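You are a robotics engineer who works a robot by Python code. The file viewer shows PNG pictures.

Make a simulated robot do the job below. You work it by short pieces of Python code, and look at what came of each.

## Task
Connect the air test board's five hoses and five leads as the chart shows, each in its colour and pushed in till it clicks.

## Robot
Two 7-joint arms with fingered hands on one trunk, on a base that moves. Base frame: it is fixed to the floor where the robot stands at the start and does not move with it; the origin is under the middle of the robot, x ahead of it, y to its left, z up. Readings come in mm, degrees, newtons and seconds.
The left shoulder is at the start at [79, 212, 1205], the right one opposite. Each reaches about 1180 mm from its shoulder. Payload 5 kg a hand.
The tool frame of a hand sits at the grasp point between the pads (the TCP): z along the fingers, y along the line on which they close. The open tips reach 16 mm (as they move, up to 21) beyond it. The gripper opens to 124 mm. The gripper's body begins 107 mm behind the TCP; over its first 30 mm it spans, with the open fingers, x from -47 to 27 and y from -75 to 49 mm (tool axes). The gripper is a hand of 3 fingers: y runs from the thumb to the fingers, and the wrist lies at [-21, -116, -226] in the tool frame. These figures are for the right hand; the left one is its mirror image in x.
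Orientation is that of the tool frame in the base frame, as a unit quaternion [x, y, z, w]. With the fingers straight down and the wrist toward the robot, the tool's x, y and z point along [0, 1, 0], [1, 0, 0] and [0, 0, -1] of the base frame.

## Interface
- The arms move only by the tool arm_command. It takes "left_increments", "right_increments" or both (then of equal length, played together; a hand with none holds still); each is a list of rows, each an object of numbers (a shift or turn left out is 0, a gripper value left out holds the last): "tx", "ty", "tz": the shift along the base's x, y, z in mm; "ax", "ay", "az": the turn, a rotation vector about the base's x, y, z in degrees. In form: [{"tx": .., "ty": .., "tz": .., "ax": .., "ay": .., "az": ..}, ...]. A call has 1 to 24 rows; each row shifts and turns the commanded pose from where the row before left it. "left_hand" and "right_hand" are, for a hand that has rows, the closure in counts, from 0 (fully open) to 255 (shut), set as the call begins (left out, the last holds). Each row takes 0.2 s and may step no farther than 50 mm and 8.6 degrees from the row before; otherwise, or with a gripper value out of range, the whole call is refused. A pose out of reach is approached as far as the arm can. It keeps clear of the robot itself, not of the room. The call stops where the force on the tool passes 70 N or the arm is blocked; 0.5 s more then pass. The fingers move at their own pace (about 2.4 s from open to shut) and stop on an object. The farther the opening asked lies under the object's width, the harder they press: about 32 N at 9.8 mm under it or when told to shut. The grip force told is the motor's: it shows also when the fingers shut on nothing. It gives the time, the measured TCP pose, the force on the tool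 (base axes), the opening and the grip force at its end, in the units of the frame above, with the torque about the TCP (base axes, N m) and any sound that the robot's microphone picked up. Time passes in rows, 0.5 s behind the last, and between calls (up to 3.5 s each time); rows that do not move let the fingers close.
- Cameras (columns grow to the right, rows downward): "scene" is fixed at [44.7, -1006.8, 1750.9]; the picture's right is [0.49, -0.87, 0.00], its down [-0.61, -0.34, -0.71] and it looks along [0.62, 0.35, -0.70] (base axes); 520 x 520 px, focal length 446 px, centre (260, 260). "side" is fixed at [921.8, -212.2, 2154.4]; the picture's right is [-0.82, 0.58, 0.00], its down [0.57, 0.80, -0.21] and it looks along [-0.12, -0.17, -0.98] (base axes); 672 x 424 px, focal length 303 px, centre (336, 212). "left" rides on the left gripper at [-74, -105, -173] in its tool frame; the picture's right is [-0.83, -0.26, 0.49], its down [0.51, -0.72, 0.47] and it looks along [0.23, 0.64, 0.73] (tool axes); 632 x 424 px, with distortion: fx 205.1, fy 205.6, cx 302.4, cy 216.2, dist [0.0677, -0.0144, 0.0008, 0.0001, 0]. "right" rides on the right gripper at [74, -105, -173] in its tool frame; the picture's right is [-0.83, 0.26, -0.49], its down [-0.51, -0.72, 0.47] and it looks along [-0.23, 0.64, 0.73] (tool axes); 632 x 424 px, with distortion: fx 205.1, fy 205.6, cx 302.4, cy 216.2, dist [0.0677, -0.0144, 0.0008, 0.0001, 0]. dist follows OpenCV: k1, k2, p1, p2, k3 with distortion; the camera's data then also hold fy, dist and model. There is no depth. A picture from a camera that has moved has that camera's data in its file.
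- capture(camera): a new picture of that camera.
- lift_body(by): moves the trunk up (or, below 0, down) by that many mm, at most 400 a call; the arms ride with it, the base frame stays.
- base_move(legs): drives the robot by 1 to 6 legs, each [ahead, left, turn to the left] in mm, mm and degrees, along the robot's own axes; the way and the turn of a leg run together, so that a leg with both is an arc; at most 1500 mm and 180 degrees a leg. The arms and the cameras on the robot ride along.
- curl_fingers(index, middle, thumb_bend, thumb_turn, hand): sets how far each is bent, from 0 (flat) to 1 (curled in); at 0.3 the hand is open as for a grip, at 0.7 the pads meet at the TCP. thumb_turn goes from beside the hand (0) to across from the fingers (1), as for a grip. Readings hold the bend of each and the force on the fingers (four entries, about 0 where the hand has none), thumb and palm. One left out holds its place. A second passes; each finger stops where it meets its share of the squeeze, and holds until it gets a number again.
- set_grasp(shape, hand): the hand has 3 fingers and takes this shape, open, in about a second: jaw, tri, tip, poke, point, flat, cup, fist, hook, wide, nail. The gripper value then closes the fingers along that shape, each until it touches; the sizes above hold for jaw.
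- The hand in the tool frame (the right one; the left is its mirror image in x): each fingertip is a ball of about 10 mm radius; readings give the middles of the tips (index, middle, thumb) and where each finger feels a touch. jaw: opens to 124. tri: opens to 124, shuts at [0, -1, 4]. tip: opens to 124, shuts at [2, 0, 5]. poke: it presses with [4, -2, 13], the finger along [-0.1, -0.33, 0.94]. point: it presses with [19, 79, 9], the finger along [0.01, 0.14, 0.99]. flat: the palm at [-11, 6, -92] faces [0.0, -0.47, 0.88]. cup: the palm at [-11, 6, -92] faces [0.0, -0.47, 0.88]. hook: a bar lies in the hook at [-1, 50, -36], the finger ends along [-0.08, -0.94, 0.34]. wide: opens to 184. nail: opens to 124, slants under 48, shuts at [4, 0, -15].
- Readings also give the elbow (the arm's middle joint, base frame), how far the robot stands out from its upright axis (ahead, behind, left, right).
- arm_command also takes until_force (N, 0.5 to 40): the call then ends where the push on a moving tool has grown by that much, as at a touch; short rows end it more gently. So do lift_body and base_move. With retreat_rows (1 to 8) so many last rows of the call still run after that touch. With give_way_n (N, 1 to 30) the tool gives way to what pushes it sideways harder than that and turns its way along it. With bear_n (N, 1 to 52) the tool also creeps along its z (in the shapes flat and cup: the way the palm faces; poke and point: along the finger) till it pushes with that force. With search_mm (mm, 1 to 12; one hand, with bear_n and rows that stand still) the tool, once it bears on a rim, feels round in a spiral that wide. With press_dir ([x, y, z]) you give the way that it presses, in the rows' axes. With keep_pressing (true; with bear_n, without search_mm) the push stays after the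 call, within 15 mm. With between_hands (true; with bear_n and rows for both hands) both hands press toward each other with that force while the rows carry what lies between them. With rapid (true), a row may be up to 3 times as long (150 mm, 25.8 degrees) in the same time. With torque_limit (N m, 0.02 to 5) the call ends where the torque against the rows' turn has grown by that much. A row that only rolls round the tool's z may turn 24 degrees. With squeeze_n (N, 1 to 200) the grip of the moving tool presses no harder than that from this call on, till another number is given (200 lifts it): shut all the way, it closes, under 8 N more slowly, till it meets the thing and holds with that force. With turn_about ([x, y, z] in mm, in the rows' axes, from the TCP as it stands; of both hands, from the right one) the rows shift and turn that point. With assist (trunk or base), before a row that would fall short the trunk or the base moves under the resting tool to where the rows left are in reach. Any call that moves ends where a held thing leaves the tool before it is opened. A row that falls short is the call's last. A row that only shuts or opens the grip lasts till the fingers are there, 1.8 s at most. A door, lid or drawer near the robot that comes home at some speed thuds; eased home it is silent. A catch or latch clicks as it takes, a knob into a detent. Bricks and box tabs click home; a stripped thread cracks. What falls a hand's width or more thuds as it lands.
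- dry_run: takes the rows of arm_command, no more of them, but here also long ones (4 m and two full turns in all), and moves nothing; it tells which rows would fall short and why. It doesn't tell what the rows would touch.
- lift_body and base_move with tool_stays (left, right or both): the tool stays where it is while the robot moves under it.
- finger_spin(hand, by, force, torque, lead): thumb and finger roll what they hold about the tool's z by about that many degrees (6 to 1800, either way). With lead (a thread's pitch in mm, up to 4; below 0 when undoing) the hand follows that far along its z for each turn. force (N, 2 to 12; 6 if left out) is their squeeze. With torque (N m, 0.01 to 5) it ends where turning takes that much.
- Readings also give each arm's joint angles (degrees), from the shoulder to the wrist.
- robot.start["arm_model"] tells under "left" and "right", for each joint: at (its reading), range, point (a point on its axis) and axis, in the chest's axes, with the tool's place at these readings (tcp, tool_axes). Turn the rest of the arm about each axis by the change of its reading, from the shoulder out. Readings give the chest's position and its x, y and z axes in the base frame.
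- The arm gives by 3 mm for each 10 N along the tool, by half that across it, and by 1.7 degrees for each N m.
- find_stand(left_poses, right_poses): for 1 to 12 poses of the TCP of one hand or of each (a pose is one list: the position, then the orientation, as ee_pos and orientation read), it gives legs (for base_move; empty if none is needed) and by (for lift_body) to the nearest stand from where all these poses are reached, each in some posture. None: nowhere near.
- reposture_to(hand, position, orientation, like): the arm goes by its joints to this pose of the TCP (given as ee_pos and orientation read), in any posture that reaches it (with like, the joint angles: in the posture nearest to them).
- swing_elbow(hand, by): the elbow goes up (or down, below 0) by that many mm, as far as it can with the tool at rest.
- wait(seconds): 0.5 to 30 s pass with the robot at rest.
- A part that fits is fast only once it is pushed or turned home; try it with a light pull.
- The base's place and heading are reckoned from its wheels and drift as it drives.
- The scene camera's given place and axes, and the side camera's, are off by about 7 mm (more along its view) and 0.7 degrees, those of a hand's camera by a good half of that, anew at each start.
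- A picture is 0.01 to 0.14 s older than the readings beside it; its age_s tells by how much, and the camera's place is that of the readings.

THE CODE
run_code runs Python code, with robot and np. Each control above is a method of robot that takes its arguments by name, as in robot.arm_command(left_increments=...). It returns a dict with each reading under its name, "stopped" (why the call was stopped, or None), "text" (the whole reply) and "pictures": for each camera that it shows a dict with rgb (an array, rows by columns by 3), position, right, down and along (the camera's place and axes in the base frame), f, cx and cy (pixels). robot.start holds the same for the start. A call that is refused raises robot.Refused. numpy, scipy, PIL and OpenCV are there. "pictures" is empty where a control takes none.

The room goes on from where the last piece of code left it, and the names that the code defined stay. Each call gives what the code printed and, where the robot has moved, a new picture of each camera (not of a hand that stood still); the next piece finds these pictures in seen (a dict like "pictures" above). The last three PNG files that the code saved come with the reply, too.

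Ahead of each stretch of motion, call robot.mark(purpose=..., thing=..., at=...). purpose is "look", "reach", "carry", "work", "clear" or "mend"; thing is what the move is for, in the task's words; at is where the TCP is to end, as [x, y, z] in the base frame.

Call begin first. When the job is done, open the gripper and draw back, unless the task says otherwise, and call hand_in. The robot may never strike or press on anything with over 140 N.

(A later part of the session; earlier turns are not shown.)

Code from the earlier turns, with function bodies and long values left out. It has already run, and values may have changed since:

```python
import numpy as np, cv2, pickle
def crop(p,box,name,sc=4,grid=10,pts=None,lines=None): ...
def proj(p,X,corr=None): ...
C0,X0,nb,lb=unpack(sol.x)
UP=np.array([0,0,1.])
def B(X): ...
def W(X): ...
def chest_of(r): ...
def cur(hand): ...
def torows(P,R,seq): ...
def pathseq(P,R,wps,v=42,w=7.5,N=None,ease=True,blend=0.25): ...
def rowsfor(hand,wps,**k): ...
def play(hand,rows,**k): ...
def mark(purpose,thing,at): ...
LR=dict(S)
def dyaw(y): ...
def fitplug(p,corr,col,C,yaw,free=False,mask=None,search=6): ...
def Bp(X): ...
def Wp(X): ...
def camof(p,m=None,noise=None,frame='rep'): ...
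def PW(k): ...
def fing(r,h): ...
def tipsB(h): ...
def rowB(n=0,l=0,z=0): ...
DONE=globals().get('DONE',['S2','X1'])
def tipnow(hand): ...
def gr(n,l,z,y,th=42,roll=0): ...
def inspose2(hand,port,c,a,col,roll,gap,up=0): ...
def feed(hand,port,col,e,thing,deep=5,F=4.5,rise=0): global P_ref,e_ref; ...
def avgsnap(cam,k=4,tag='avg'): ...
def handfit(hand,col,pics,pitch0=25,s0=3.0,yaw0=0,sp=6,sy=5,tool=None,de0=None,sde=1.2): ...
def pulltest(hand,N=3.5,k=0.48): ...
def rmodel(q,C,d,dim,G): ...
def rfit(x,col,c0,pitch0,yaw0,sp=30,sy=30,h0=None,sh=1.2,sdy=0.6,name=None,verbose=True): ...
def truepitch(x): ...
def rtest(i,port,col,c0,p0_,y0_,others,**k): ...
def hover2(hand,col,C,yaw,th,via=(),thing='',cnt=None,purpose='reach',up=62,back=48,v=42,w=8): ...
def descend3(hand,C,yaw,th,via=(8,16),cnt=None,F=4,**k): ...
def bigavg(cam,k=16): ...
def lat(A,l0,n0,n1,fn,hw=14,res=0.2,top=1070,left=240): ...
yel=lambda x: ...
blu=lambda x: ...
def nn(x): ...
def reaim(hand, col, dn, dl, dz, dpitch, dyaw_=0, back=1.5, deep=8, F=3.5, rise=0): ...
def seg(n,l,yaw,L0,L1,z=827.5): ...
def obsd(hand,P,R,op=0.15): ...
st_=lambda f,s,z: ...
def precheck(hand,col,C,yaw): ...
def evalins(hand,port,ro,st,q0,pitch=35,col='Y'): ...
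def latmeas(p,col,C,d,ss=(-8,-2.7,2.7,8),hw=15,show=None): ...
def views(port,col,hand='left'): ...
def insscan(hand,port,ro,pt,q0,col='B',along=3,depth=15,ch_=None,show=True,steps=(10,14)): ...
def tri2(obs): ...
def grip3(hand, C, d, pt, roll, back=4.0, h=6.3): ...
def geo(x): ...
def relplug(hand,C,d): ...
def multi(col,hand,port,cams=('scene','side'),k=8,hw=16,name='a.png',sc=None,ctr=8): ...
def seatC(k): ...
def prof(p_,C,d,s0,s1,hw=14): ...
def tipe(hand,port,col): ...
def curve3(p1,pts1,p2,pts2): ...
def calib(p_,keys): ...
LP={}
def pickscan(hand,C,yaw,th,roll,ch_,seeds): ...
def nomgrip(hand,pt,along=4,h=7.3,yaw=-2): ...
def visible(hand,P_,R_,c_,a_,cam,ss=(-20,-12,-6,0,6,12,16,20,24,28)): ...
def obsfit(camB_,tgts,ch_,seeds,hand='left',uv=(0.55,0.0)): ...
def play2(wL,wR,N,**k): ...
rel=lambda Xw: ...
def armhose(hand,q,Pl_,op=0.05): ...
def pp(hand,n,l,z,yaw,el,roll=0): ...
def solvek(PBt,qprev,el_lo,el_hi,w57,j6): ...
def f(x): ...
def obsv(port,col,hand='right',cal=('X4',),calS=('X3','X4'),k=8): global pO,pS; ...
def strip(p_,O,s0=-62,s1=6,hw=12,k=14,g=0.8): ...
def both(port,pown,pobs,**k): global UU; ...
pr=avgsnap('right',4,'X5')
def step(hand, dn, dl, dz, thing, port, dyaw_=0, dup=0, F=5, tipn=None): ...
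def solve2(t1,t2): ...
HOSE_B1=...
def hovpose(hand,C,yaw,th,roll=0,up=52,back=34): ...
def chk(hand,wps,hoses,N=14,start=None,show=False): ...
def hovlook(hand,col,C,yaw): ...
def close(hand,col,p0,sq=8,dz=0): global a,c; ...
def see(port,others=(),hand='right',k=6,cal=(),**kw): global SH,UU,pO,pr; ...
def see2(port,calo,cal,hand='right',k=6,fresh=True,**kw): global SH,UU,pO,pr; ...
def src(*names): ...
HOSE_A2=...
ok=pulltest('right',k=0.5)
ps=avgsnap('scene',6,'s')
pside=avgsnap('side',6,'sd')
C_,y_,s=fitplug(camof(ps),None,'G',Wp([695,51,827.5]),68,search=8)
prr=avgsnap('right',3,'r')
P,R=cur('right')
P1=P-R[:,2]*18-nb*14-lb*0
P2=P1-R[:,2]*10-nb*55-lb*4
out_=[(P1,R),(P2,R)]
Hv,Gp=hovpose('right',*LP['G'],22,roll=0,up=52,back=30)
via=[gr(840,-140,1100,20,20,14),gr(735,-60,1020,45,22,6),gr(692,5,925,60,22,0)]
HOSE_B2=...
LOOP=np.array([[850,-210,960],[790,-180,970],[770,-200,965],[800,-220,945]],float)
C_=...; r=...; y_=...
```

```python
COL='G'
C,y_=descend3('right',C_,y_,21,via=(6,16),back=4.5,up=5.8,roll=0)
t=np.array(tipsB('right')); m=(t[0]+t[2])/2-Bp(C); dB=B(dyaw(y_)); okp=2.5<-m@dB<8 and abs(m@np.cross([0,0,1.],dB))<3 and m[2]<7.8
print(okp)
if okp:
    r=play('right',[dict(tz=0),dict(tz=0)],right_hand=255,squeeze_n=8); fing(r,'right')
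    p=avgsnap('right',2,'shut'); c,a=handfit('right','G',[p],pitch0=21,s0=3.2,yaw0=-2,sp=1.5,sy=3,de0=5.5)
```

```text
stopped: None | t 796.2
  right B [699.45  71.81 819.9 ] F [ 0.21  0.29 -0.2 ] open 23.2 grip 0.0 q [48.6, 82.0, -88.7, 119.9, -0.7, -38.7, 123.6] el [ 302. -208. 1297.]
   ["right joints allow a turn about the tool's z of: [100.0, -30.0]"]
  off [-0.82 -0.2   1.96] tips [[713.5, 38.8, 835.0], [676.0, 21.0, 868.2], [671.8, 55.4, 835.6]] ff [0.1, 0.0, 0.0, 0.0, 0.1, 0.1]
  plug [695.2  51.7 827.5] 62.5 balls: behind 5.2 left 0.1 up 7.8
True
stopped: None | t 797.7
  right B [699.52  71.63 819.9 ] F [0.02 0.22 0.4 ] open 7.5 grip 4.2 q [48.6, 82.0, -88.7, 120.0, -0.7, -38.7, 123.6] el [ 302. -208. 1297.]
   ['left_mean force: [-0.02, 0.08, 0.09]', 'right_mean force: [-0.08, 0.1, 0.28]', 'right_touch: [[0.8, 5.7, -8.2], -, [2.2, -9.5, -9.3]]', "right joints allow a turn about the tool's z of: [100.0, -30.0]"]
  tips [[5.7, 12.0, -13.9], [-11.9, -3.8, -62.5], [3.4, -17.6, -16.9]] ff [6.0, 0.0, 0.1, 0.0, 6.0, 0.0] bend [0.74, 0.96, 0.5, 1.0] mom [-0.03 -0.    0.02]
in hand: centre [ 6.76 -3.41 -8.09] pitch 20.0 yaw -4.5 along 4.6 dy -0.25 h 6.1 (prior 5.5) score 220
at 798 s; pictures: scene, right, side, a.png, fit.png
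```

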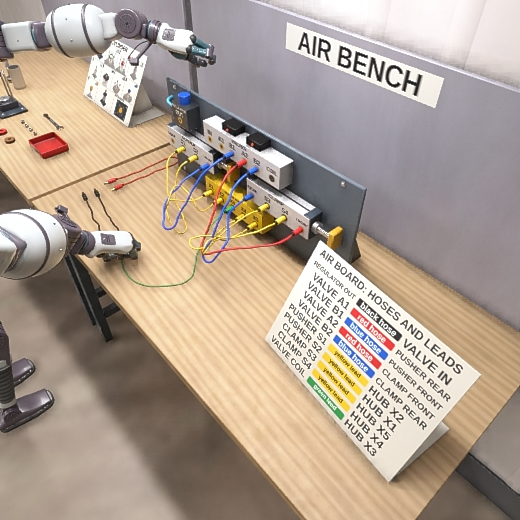

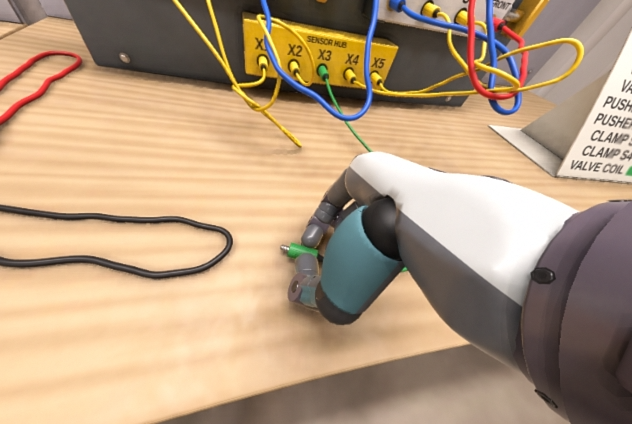

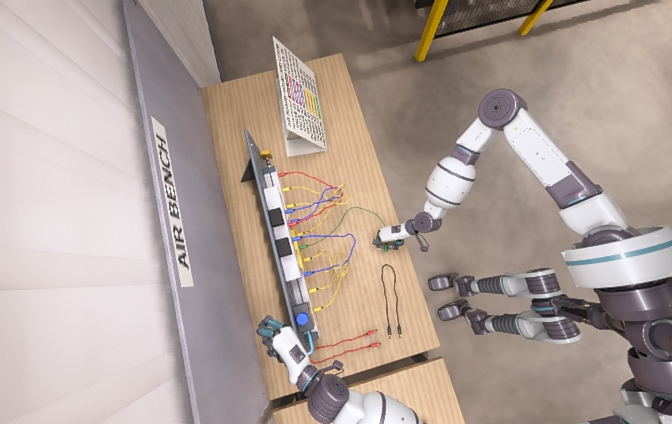

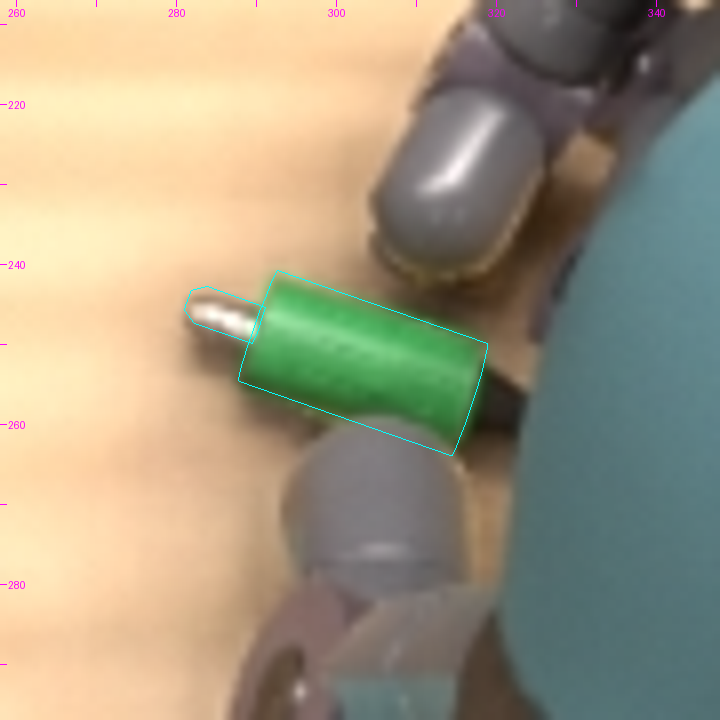

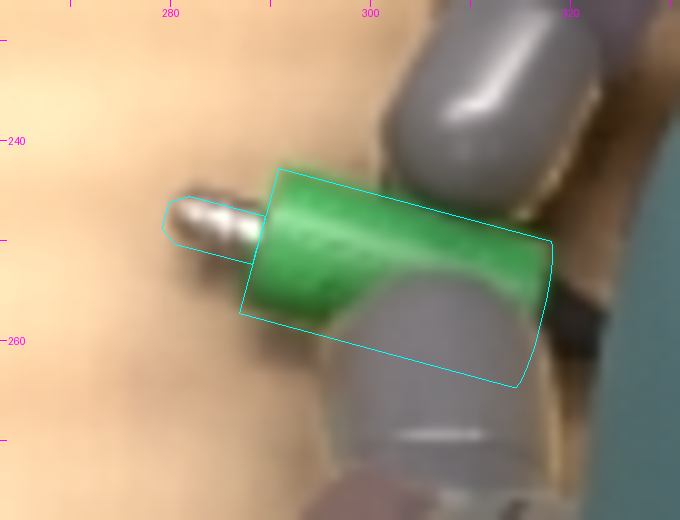

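```python
Pi,Ri=inspose2('right','COIL',c,a,'G',16,20,up=-1)
P,R=cur('right')
wps=[(P+UP*28+W([0,-4,0]),R),pp('right',705,-10,930,58,10,2),pp('right',740,-80,1040,45,14,6),pp('right',840,-150,1105,25,12,12)]
w2=[pp('right',945,-212,1090,6,5,16),(Pi,Ri)]
o=chk('right',wps+w2,[HOSE_B1,HOSE_A2,HOSE_B2],N=20)
mark('carry','green lead plug to VALVE COIL',Pi)
rows=rowsfor('right',wps,v=28,w=7); print(len(rows))
r=play('right',rows,squeeze_n=200,right_hand=255); fing(r,'right')
p=avgsnap('right',3,'mid'); c,a=handfit('right','G',[p],pitch0=20,s0=2.5,yaw0=-3,sp=5,de0=6.0,sde=1.5)
```

```text
worst ((36, 'valves', 'thumb'), array([1002., -220., 1072.]), array([ 74.,  61., -61.,  70.,  52., -83., 109.]), np.float64(0.0), array([ 476., -167., 1286.]))
  end ((36, 'valves', 'thumb'), array([1002., -220., 1072.]), array([ 74.,  61., -61.,  70.,  52., -83., 109.]), np.float64(0.0), array([ 476., -167., 1286.])) max err 0.0
  hoses [(69, 'index'), (62, 'thumb'), (23, 'thumb')] margin 20 camarm (-104, 26) every row is in reach
16
stopped: None | t 801.4
  right B [ 845.81 -125.86 1106.7 ] F [ 0.03  0.76 -0.4 ] open 4.4 grip 14.2 q [61.5, 90.7, -61.7, 109.3, 58.5, -56.3, 110.5] el [ 268. -221. 1370.]
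   ['right_touch: [[0.3, 5.7, -7.2], -, [1.6, -8.6, -8.8]]', "right joints allow a turn about the tool's z of: [100.0, -50.0]"]
  tips [[6.0, 12.4, -13.1], [-11.9, -3.8, -72.3], [3.1, -15.8, -16.0]] ff [16.4, 0.1, 0.1, 0.0, 17.2, 0.1] bend [0.74, 1.0, 0.5, 1.0] mom [ 0.01 -0.02  0.  ]
in hand: centre [ 6.47 -1.98 -6.81] pitch 19.0 yaw -2.7 along 4.3 dy -0.07 h 6.7 (prior 6.0) score 278
at 801 s; pictures: scene, right, side, fit.png
```

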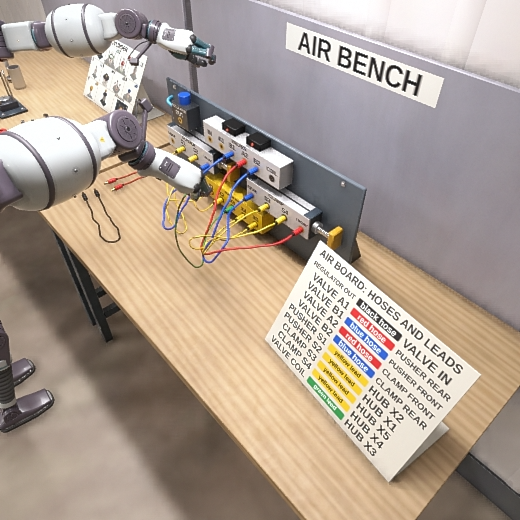

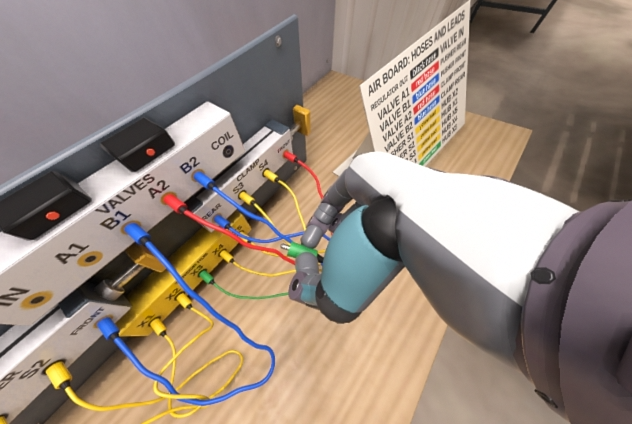

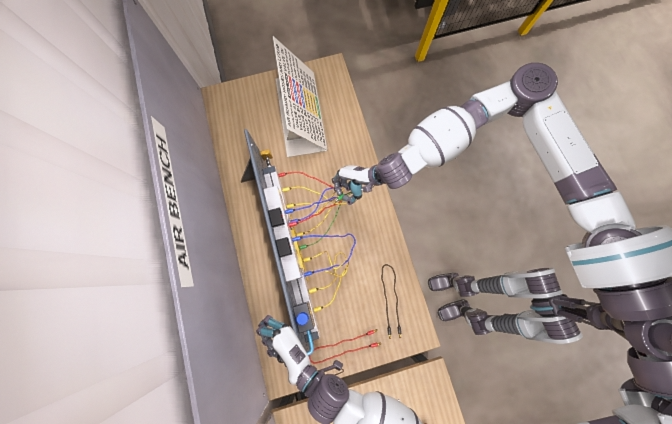

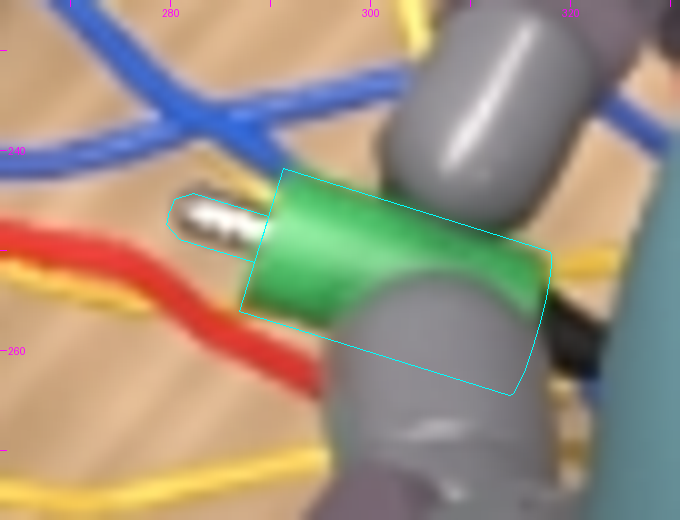

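```python
Pi,Ri=inspose2('right','COIL',c,a,'G',16,18,up=-1)
w2=[pp('right',945,-212,1088,6,5,16),(Pi,Ri)]
r=play('right',rowsfor('right',w2,v=24,w=6)); fing(r,'right')
see2('COIL',('B2','A2'),('B1',))
c,a=handfit('right','G',[pr],pitch0=18,s0=2,yaw0=-3,sp=5,de0=6.5); print(tipe('right','COIL','G'))
```

```text
stopped: None | t 803.9
  right B [1007.89 -198.01 1070.6 ] F [-0.52  0.23 -0.4 ] open 3.7 grip 14.5 q [74.5, 60.4, -60.7, 68.7, 52.5, -83.1, 106.8] el [ 487. -141. 1287.]
   ['right_touch: [[0.6, 5.1, -7.4], -, [0.9, -7.7, -9.6]]', "right joints allow a turn about the tool's z of: [60.0, -80.0]"]
  tips [[6.0, 12.4, -13.1], [-12.9, -2.6, -72.3], [3.1, -15.8, -16.0]] ff [19.1, 0.0, 0.0, 0.0, 19.7, 0.0] bend [0.74, 1.0, 0.5, 1.0] mom [-0.   -0.02  0.04]
  cal right {'B2': [-1.0, -0.8, 0.2, 1.2], 'A2': [-0.3, -0.1, 0.2, 0.7]}
   offset 0.57 [ 0.97 -0.24]
  cal left {'B1': [0.0, 0.3, 1.0, 1.3]}
   offset 1.15 [-0.26  0.97]
in hand: centre [ 6.31 -1.92 -6.12] pitch 18.0 yaw -1.0 along 4.3 dy -0.14 h 7.5 (prior 6.5) score 286
(array([-19.86,  -2.1 ,  -3.28]), array([-2.22, -0.74]))
at 804 s; pictures: scene, right, side, a.png, fit.png
```

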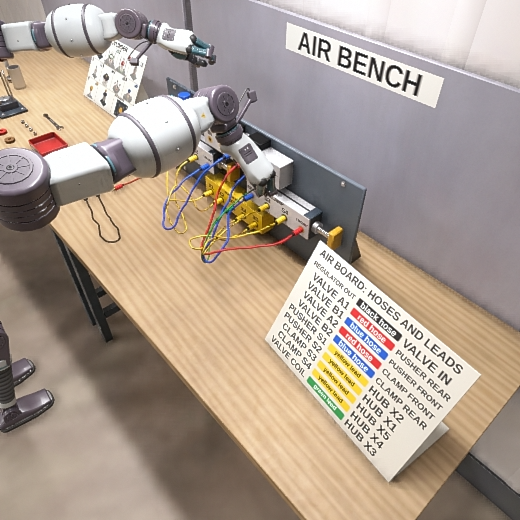

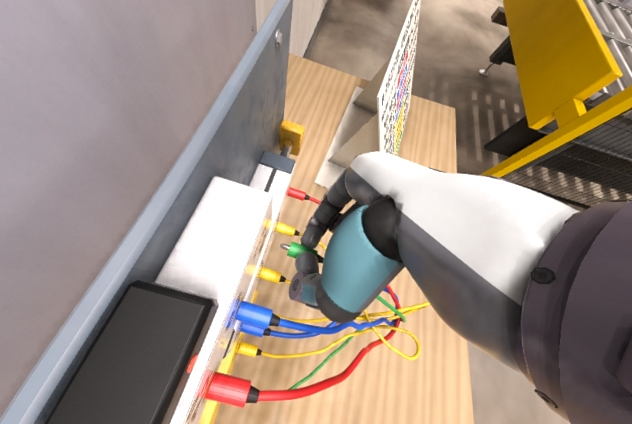

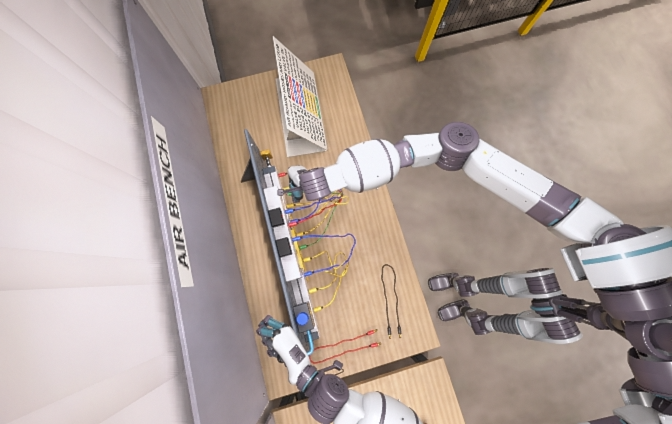

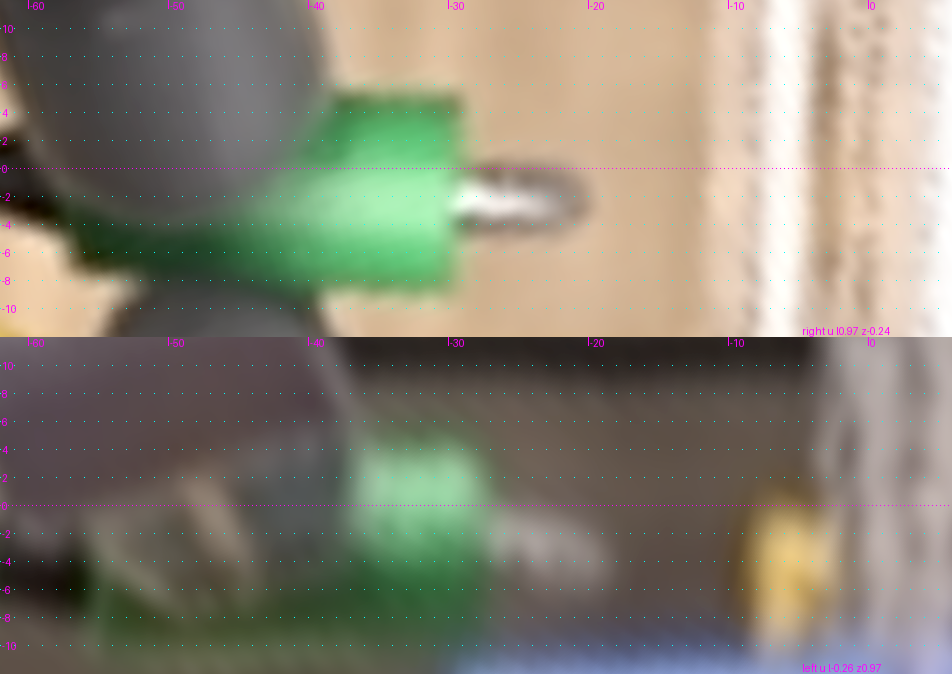

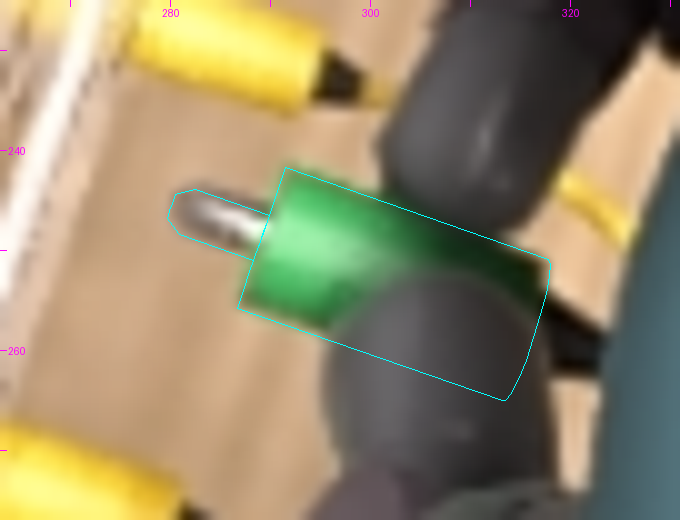

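```python
step('right',14.0,2.8,2.3,'green lead plug into VALVE COIL','COIL',1.2,0); fing(LR,'right')
see2('COIL',('B2','A2'),('B1',),k=10)
u=proj(camof(pO),PW('COIL')); crop(pO,(int(u[0])-22,int(u[1])-22,int(u[0])+38,int(u[1])+48),'b.png',12,pts=[proj(camof(pO),PW(k_)) for k_ in ('COIL','B2','A2','B1')])
```

```text
stopped: None | t 804.9
  right B [1022.24 -197.52 1073.5 ] F [ 0.21 -0.56  0.1 ] open 4.3 grip 14.4 q [75.4, 58.7, -60.6, 66.0, 52.2, -82.6, 104.6] el [ 499. -133. 1284.]
   ['right_touch: [[0.9, 4.8, -6.6], -, [0.7, -8.4, -9.0]]', "right joints allow a turn about the tool's z of: [50.0, -140.0]"]
  moved [14.35  0.49  2.9 ] missed by [ 0.37 -1.72  0.6 ]
  tips [[6.0, 12.4, -13.1], [-11.5, -2.7, -72.7], [3.1, -15.8, -16.0]] ff [14.4, 0.1, 0.0, 0.0, 15.0, 0.0] bend [0.74, 1.0, 0.5, 1.0] mom [ 0.04 -0.01  0.01]
  cal right {'B2': [-0.2, -0.7, -0.8, -1.0], 'A2': [-1.7, -1.6, -1.5, -1.1]}
   offset -1.09 [ 0.97 -0.25]
  cal left {'B1': [-0.1, 0.3, 1.1, 1.4]}
   offset 1.21 [-0.26  0.97]
at 805 s; pictures: scene, right, side, a.png, b.png
```

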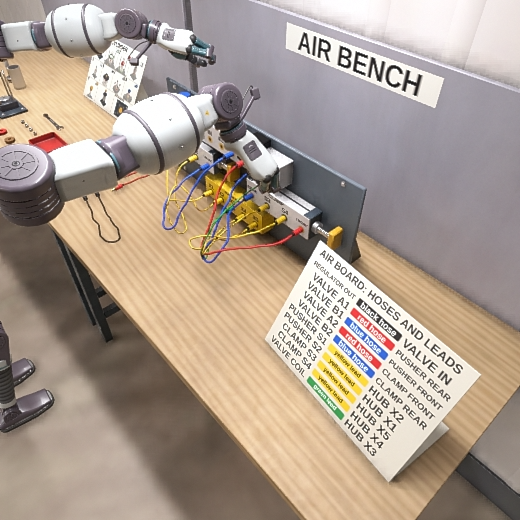

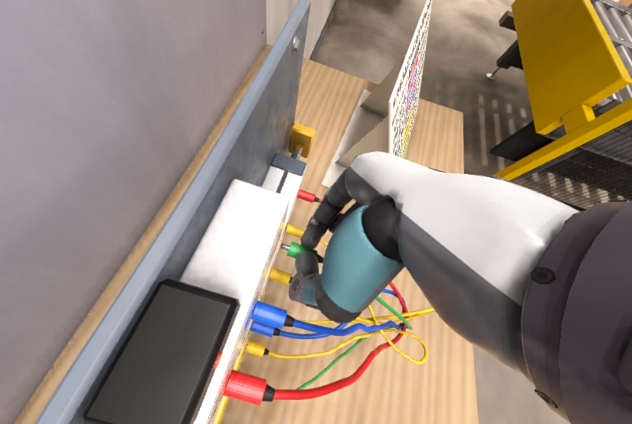

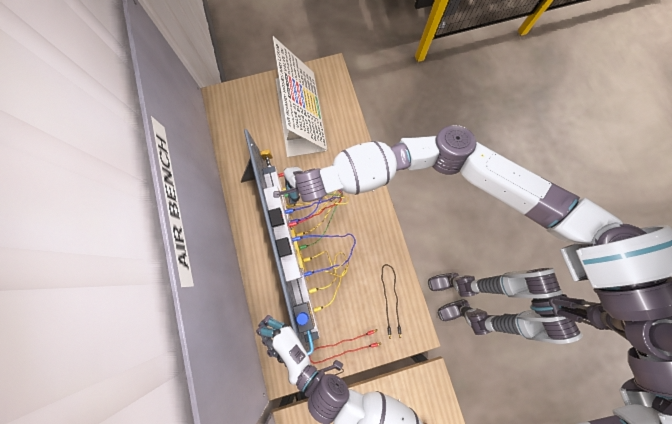

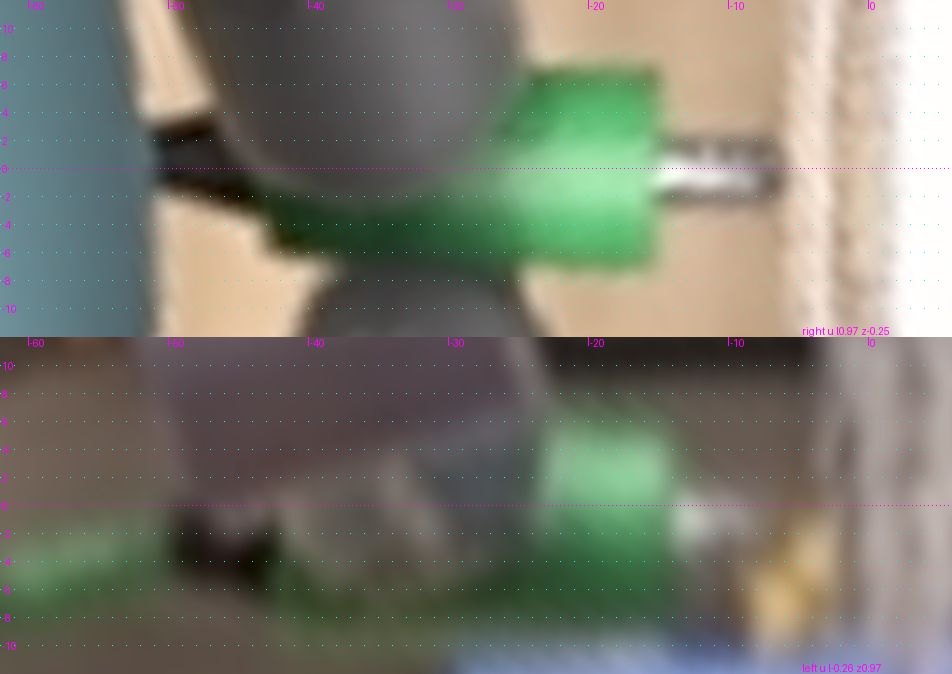

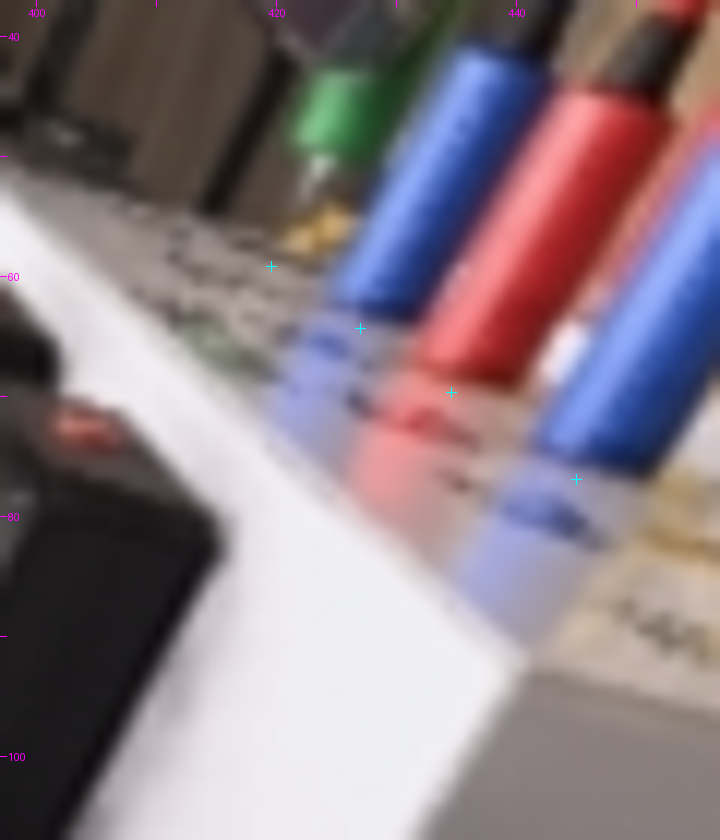

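```python
r=feed('right','COIL','G',np.array([-4.6,-0.2,-0.2]),'green lead plug into VALVE COIL',deep=5.2,F=3.6)
see2('COIL',('A2',),('B1',),k=8)
```

```text
stopped: stopped in row 8 (right hand): the force on the tool changed by as much as was asked; the commanded pose now lies on the row's line, as far along as the tool got | t 806.9
  right B [1028.55 -196.95 1072.2 ] F [-1.41  0.33 -0.8 ] open 3.9 grip 25.4 q [75.8, 57.8, -60.5, 64.7, 51.7, -82.5, 104.0] el [ 502. -129. 1282.]
   ['right_touch: [[1.7, 5.1, -7.0], -, [4.0, -9.5, -8.1]]', "right joints allow a turn about the tool's z of: [50.0, -140.0]", "stopped in row 8 (right hand): the force on the tool changed by as much as was asked; the commanded pose now lies on the row's line, as far along as the tool got"]
  tip at [ 1.71  0.36 -1.5 ]
  cal right {'A2': [-1.3, -1.3, -1.1, -0.9]}
   offset -1.05 [ 0.97 -0.25]
  cal left {'B1': [-0.1, 0.3, 1.0, 1.3]}
   offset 1.15 [-0.26  0.97]
at 807 s; pictures: scene, right, side, a.png
```

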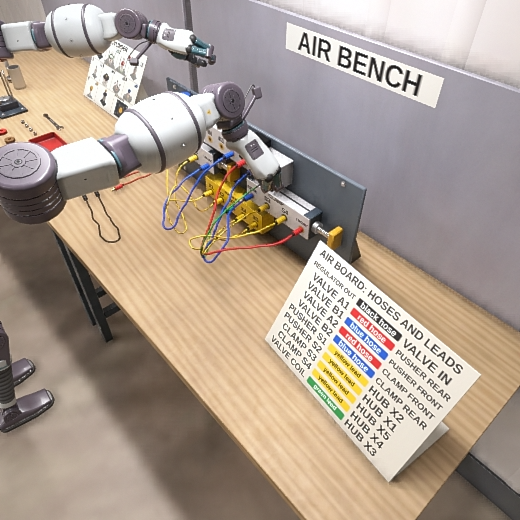

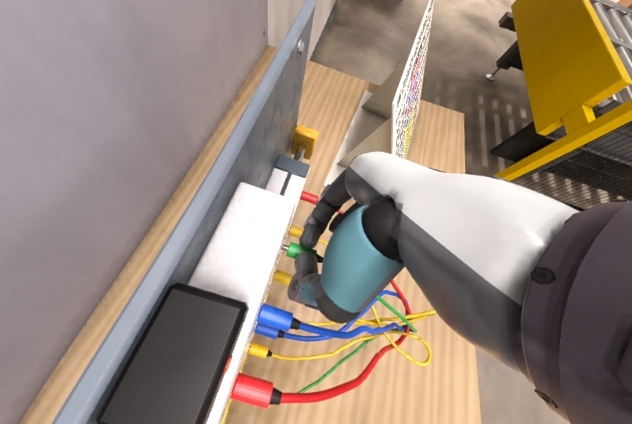

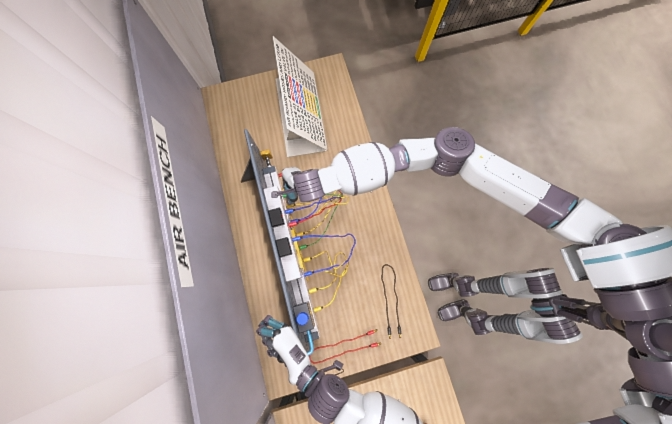

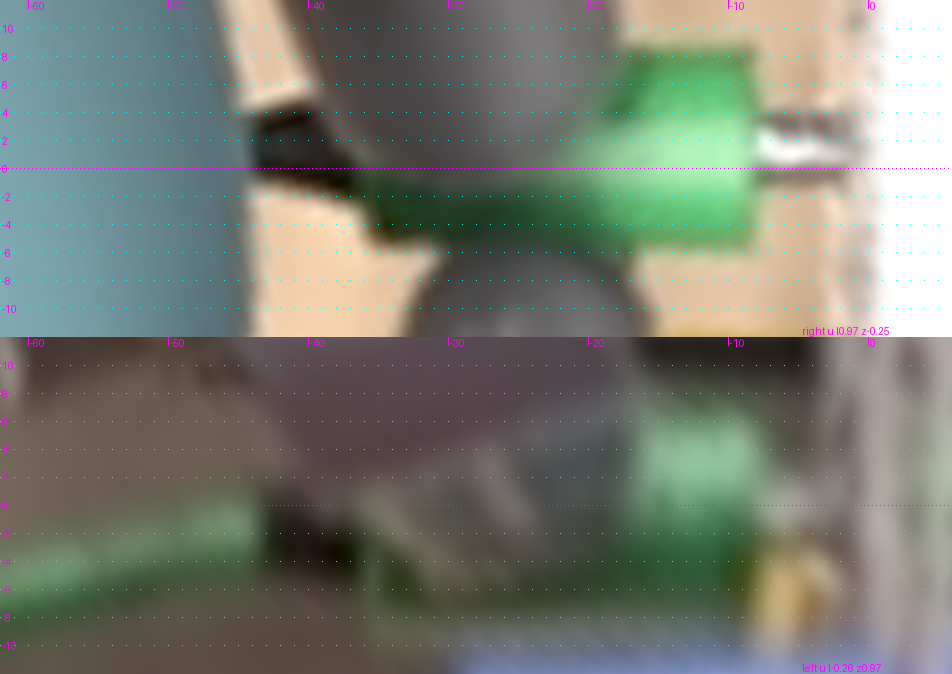

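```python
rows=[rowB(1.2,3.0/7,1.0/7)]*7+[rowB(1.2)]*4
r=play('right',rows,until_force=19); print(tipnow('right'), 'snap' in r['text']); fing(r,'right')
see2('COIL',('A2',),('B1',))
```

```text
stopped: None | t 809.4
  right B [1036.38 -197.31 1072.7 ] F [-13.35  -2.58  -0.6 ] open 4.3 grip 32.5 q [76.4, 56.3, -60.4, 62.4, 51.1, -82.5, 103.4] el [ 512. -121. 1280.]
   ['right_touch: [[1.4, 4.7, -7.3], -, [1.3, -8.6, -8.4]]', "right joints allow a turn about the tool's z of: [50.0, -140.0]", 'heard: snap']
[ 9.54  0.   -1.  ] True
  tips [[6.0, 12.8, -13.8], [-12.3, -3.6, -71.7], [1.9, -14.8, -16.3]] ff [31.2, 0.1, 0.0, 0.1, 30.0, 0.0] bend [0.74, 1.0, 0.5, 1.0] mom [ 0.   -0.13 -0.06]
  cal right {'A2': [-1.2, -1.5, -1.5, -1.2]}
   offset -1.31 [ 0.97 -0.25]
  cal left {'B1': [-0.3, -0.1, 0.6, 1.0]}
   offset 0.81 [-0.26  0.97]
at 809 s; pictures: scene, right, side, a.png
```

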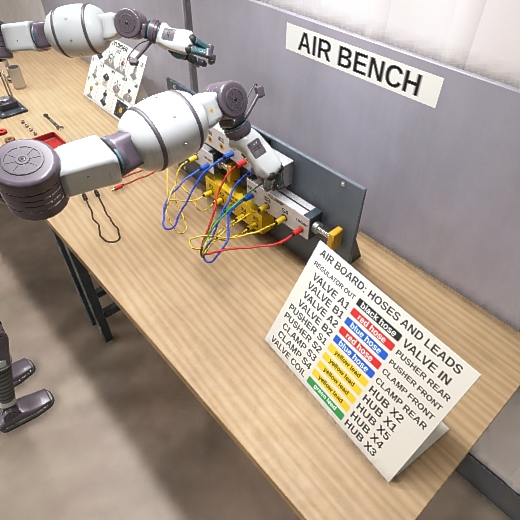

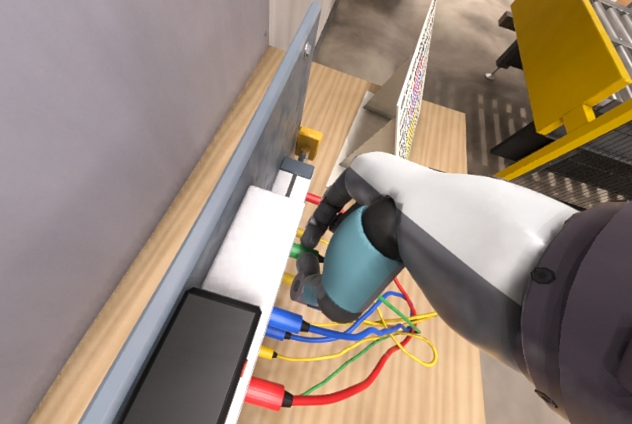

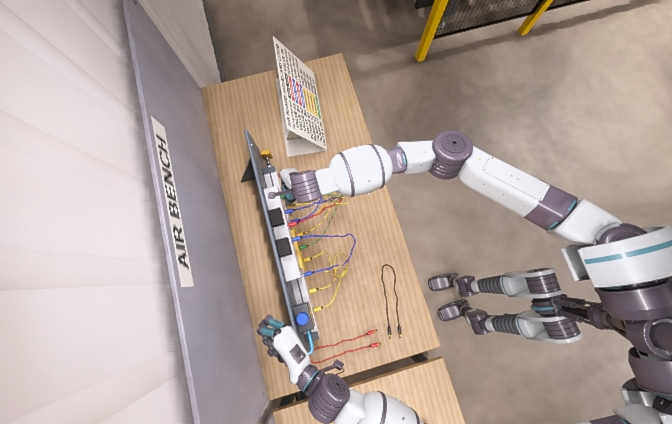

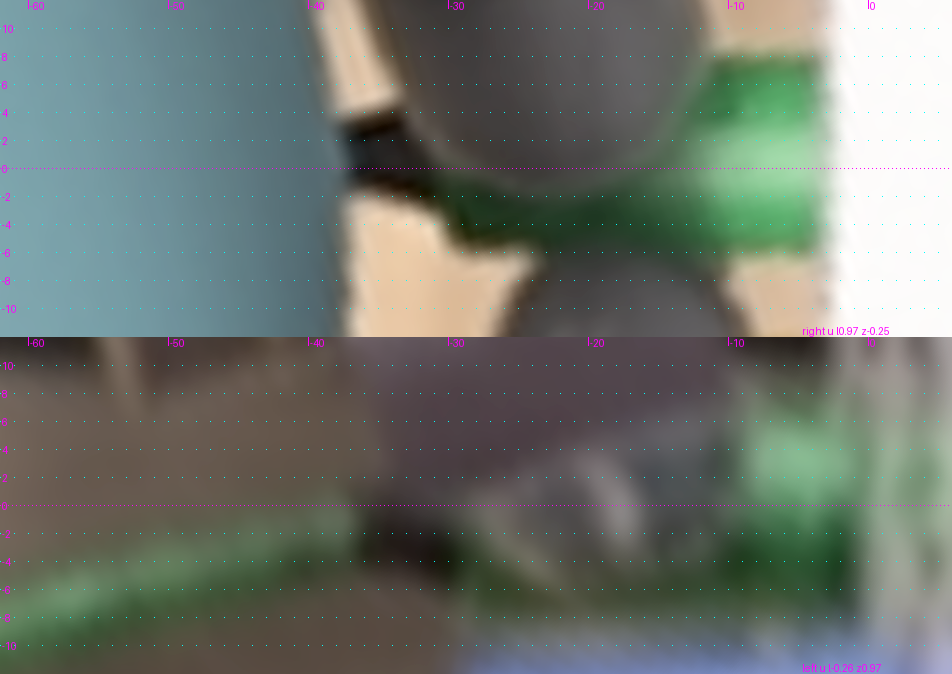

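```python
ok=pulltest('right',k=0.5)
if ok: DONE.append('COIL')
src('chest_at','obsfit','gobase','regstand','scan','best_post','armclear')
print(robot.start['arm_model']['right']['range'])
ch=chest_of(LR); qn=LR['right_joint angles']
for port,ros in (('A1',(-12,-5,0)),('IN',(-8,0)),('OUT',(0,12)),('PR',(0,6))):
    for ro in ros: insscan('right',port,ro,18,qn,col='R',along=5.5)
```

```text
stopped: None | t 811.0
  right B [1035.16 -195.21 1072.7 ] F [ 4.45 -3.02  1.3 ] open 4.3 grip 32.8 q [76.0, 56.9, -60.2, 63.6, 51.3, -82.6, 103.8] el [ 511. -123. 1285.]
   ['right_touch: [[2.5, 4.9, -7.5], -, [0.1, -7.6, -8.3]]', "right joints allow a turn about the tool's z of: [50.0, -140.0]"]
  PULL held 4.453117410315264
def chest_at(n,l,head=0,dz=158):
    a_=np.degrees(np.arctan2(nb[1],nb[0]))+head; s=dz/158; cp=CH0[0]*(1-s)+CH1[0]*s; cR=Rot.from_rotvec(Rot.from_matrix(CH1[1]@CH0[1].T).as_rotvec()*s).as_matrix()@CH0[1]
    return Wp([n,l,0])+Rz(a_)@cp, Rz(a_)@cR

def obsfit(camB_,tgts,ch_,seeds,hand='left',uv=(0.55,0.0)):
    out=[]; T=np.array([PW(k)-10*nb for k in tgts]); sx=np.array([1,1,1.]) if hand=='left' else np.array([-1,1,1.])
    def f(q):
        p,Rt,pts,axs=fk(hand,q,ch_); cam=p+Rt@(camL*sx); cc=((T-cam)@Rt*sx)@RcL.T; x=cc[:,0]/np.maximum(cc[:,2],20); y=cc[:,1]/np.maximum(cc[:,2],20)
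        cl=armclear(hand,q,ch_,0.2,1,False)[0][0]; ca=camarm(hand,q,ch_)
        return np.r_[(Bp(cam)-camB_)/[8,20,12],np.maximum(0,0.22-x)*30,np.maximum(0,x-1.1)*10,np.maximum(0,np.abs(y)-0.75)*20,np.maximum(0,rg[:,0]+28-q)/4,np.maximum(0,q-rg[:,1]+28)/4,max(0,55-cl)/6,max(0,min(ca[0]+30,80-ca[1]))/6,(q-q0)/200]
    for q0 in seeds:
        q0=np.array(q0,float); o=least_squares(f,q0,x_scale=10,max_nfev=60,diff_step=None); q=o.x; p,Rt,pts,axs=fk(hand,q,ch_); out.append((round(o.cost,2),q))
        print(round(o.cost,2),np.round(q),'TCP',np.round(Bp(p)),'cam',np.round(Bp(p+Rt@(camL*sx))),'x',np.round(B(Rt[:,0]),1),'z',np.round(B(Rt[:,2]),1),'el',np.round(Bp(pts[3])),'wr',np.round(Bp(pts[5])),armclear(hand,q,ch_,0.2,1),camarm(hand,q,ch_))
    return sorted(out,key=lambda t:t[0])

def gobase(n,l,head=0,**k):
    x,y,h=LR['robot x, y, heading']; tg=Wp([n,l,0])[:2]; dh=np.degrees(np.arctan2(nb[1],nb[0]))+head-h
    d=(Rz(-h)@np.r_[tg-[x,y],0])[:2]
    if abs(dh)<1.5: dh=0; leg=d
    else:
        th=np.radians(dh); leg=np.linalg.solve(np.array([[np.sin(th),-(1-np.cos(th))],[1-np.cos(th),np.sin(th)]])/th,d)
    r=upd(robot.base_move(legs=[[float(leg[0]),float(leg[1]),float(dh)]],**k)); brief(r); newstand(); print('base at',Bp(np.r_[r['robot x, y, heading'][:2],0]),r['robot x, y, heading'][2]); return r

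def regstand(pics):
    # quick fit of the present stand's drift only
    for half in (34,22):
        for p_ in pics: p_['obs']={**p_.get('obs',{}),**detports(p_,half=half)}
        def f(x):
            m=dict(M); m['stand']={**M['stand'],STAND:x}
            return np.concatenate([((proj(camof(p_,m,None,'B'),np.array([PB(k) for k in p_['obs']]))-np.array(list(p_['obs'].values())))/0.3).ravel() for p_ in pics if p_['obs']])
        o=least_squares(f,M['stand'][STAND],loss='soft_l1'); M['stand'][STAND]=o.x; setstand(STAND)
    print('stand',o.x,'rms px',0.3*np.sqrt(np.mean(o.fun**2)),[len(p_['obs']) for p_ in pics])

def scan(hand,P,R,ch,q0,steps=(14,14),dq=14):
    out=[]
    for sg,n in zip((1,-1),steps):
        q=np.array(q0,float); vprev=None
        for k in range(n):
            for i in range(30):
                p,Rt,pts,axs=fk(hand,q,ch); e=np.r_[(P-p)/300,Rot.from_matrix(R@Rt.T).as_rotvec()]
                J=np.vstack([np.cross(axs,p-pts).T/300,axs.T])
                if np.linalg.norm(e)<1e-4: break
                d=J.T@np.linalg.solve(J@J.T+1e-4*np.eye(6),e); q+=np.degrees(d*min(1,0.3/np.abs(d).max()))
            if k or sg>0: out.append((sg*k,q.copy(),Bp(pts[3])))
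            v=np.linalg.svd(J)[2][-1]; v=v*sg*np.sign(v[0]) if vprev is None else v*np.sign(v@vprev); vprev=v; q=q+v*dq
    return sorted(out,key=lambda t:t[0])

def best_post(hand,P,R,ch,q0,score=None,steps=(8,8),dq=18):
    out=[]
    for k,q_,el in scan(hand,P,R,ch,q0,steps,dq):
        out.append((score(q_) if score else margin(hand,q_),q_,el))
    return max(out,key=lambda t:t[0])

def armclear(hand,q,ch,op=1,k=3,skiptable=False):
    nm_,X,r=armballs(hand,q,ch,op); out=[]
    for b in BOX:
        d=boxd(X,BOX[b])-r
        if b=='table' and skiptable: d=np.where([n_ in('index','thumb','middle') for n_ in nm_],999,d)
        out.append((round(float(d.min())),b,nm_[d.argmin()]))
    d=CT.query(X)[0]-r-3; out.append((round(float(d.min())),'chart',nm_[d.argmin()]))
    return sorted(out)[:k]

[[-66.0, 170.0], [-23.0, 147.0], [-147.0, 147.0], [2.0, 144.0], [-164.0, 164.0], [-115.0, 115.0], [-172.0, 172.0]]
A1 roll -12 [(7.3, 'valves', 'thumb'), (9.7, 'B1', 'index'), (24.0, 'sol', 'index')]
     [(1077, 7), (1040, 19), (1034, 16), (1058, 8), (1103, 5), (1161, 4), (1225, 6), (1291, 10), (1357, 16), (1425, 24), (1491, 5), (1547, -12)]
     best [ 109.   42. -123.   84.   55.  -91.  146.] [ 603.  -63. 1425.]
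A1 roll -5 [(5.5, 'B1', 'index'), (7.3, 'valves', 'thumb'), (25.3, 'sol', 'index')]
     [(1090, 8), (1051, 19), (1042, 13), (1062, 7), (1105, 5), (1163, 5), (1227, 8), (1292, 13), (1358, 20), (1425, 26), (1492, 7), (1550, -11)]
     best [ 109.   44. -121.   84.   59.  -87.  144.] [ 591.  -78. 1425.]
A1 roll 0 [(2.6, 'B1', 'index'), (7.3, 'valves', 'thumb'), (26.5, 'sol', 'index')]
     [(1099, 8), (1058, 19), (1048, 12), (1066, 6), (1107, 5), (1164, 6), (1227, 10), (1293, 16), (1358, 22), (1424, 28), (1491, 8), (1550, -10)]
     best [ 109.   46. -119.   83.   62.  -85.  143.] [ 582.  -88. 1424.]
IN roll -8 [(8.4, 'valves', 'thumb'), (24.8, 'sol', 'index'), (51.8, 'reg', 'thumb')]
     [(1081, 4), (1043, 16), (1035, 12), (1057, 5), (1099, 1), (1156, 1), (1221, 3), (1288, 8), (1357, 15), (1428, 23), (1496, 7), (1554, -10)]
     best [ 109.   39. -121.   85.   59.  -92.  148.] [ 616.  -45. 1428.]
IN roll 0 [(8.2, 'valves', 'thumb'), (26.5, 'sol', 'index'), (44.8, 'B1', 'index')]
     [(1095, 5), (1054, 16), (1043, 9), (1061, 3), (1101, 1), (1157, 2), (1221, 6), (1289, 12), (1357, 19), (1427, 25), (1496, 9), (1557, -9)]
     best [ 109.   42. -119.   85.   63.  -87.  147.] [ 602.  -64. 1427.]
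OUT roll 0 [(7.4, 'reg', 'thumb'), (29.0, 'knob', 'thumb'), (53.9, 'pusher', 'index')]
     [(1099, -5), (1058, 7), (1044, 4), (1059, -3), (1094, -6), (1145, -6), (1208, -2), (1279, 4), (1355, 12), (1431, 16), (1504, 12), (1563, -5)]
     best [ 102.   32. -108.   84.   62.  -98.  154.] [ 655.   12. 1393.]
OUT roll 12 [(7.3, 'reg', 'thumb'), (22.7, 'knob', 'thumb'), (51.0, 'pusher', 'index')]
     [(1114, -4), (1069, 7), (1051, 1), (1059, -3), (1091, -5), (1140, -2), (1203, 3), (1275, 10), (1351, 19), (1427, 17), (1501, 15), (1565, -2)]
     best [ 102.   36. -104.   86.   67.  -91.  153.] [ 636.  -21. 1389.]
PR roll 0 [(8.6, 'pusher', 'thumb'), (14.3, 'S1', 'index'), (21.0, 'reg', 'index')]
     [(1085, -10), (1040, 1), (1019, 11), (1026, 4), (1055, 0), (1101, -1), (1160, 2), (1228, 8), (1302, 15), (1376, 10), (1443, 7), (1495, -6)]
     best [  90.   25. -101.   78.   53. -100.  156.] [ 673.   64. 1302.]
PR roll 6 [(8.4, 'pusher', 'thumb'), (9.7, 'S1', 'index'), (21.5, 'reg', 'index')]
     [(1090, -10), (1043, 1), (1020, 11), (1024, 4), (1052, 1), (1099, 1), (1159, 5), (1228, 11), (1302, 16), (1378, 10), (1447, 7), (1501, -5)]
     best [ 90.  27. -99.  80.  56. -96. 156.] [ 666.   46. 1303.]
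at 811 s; pictures: scene, side
```

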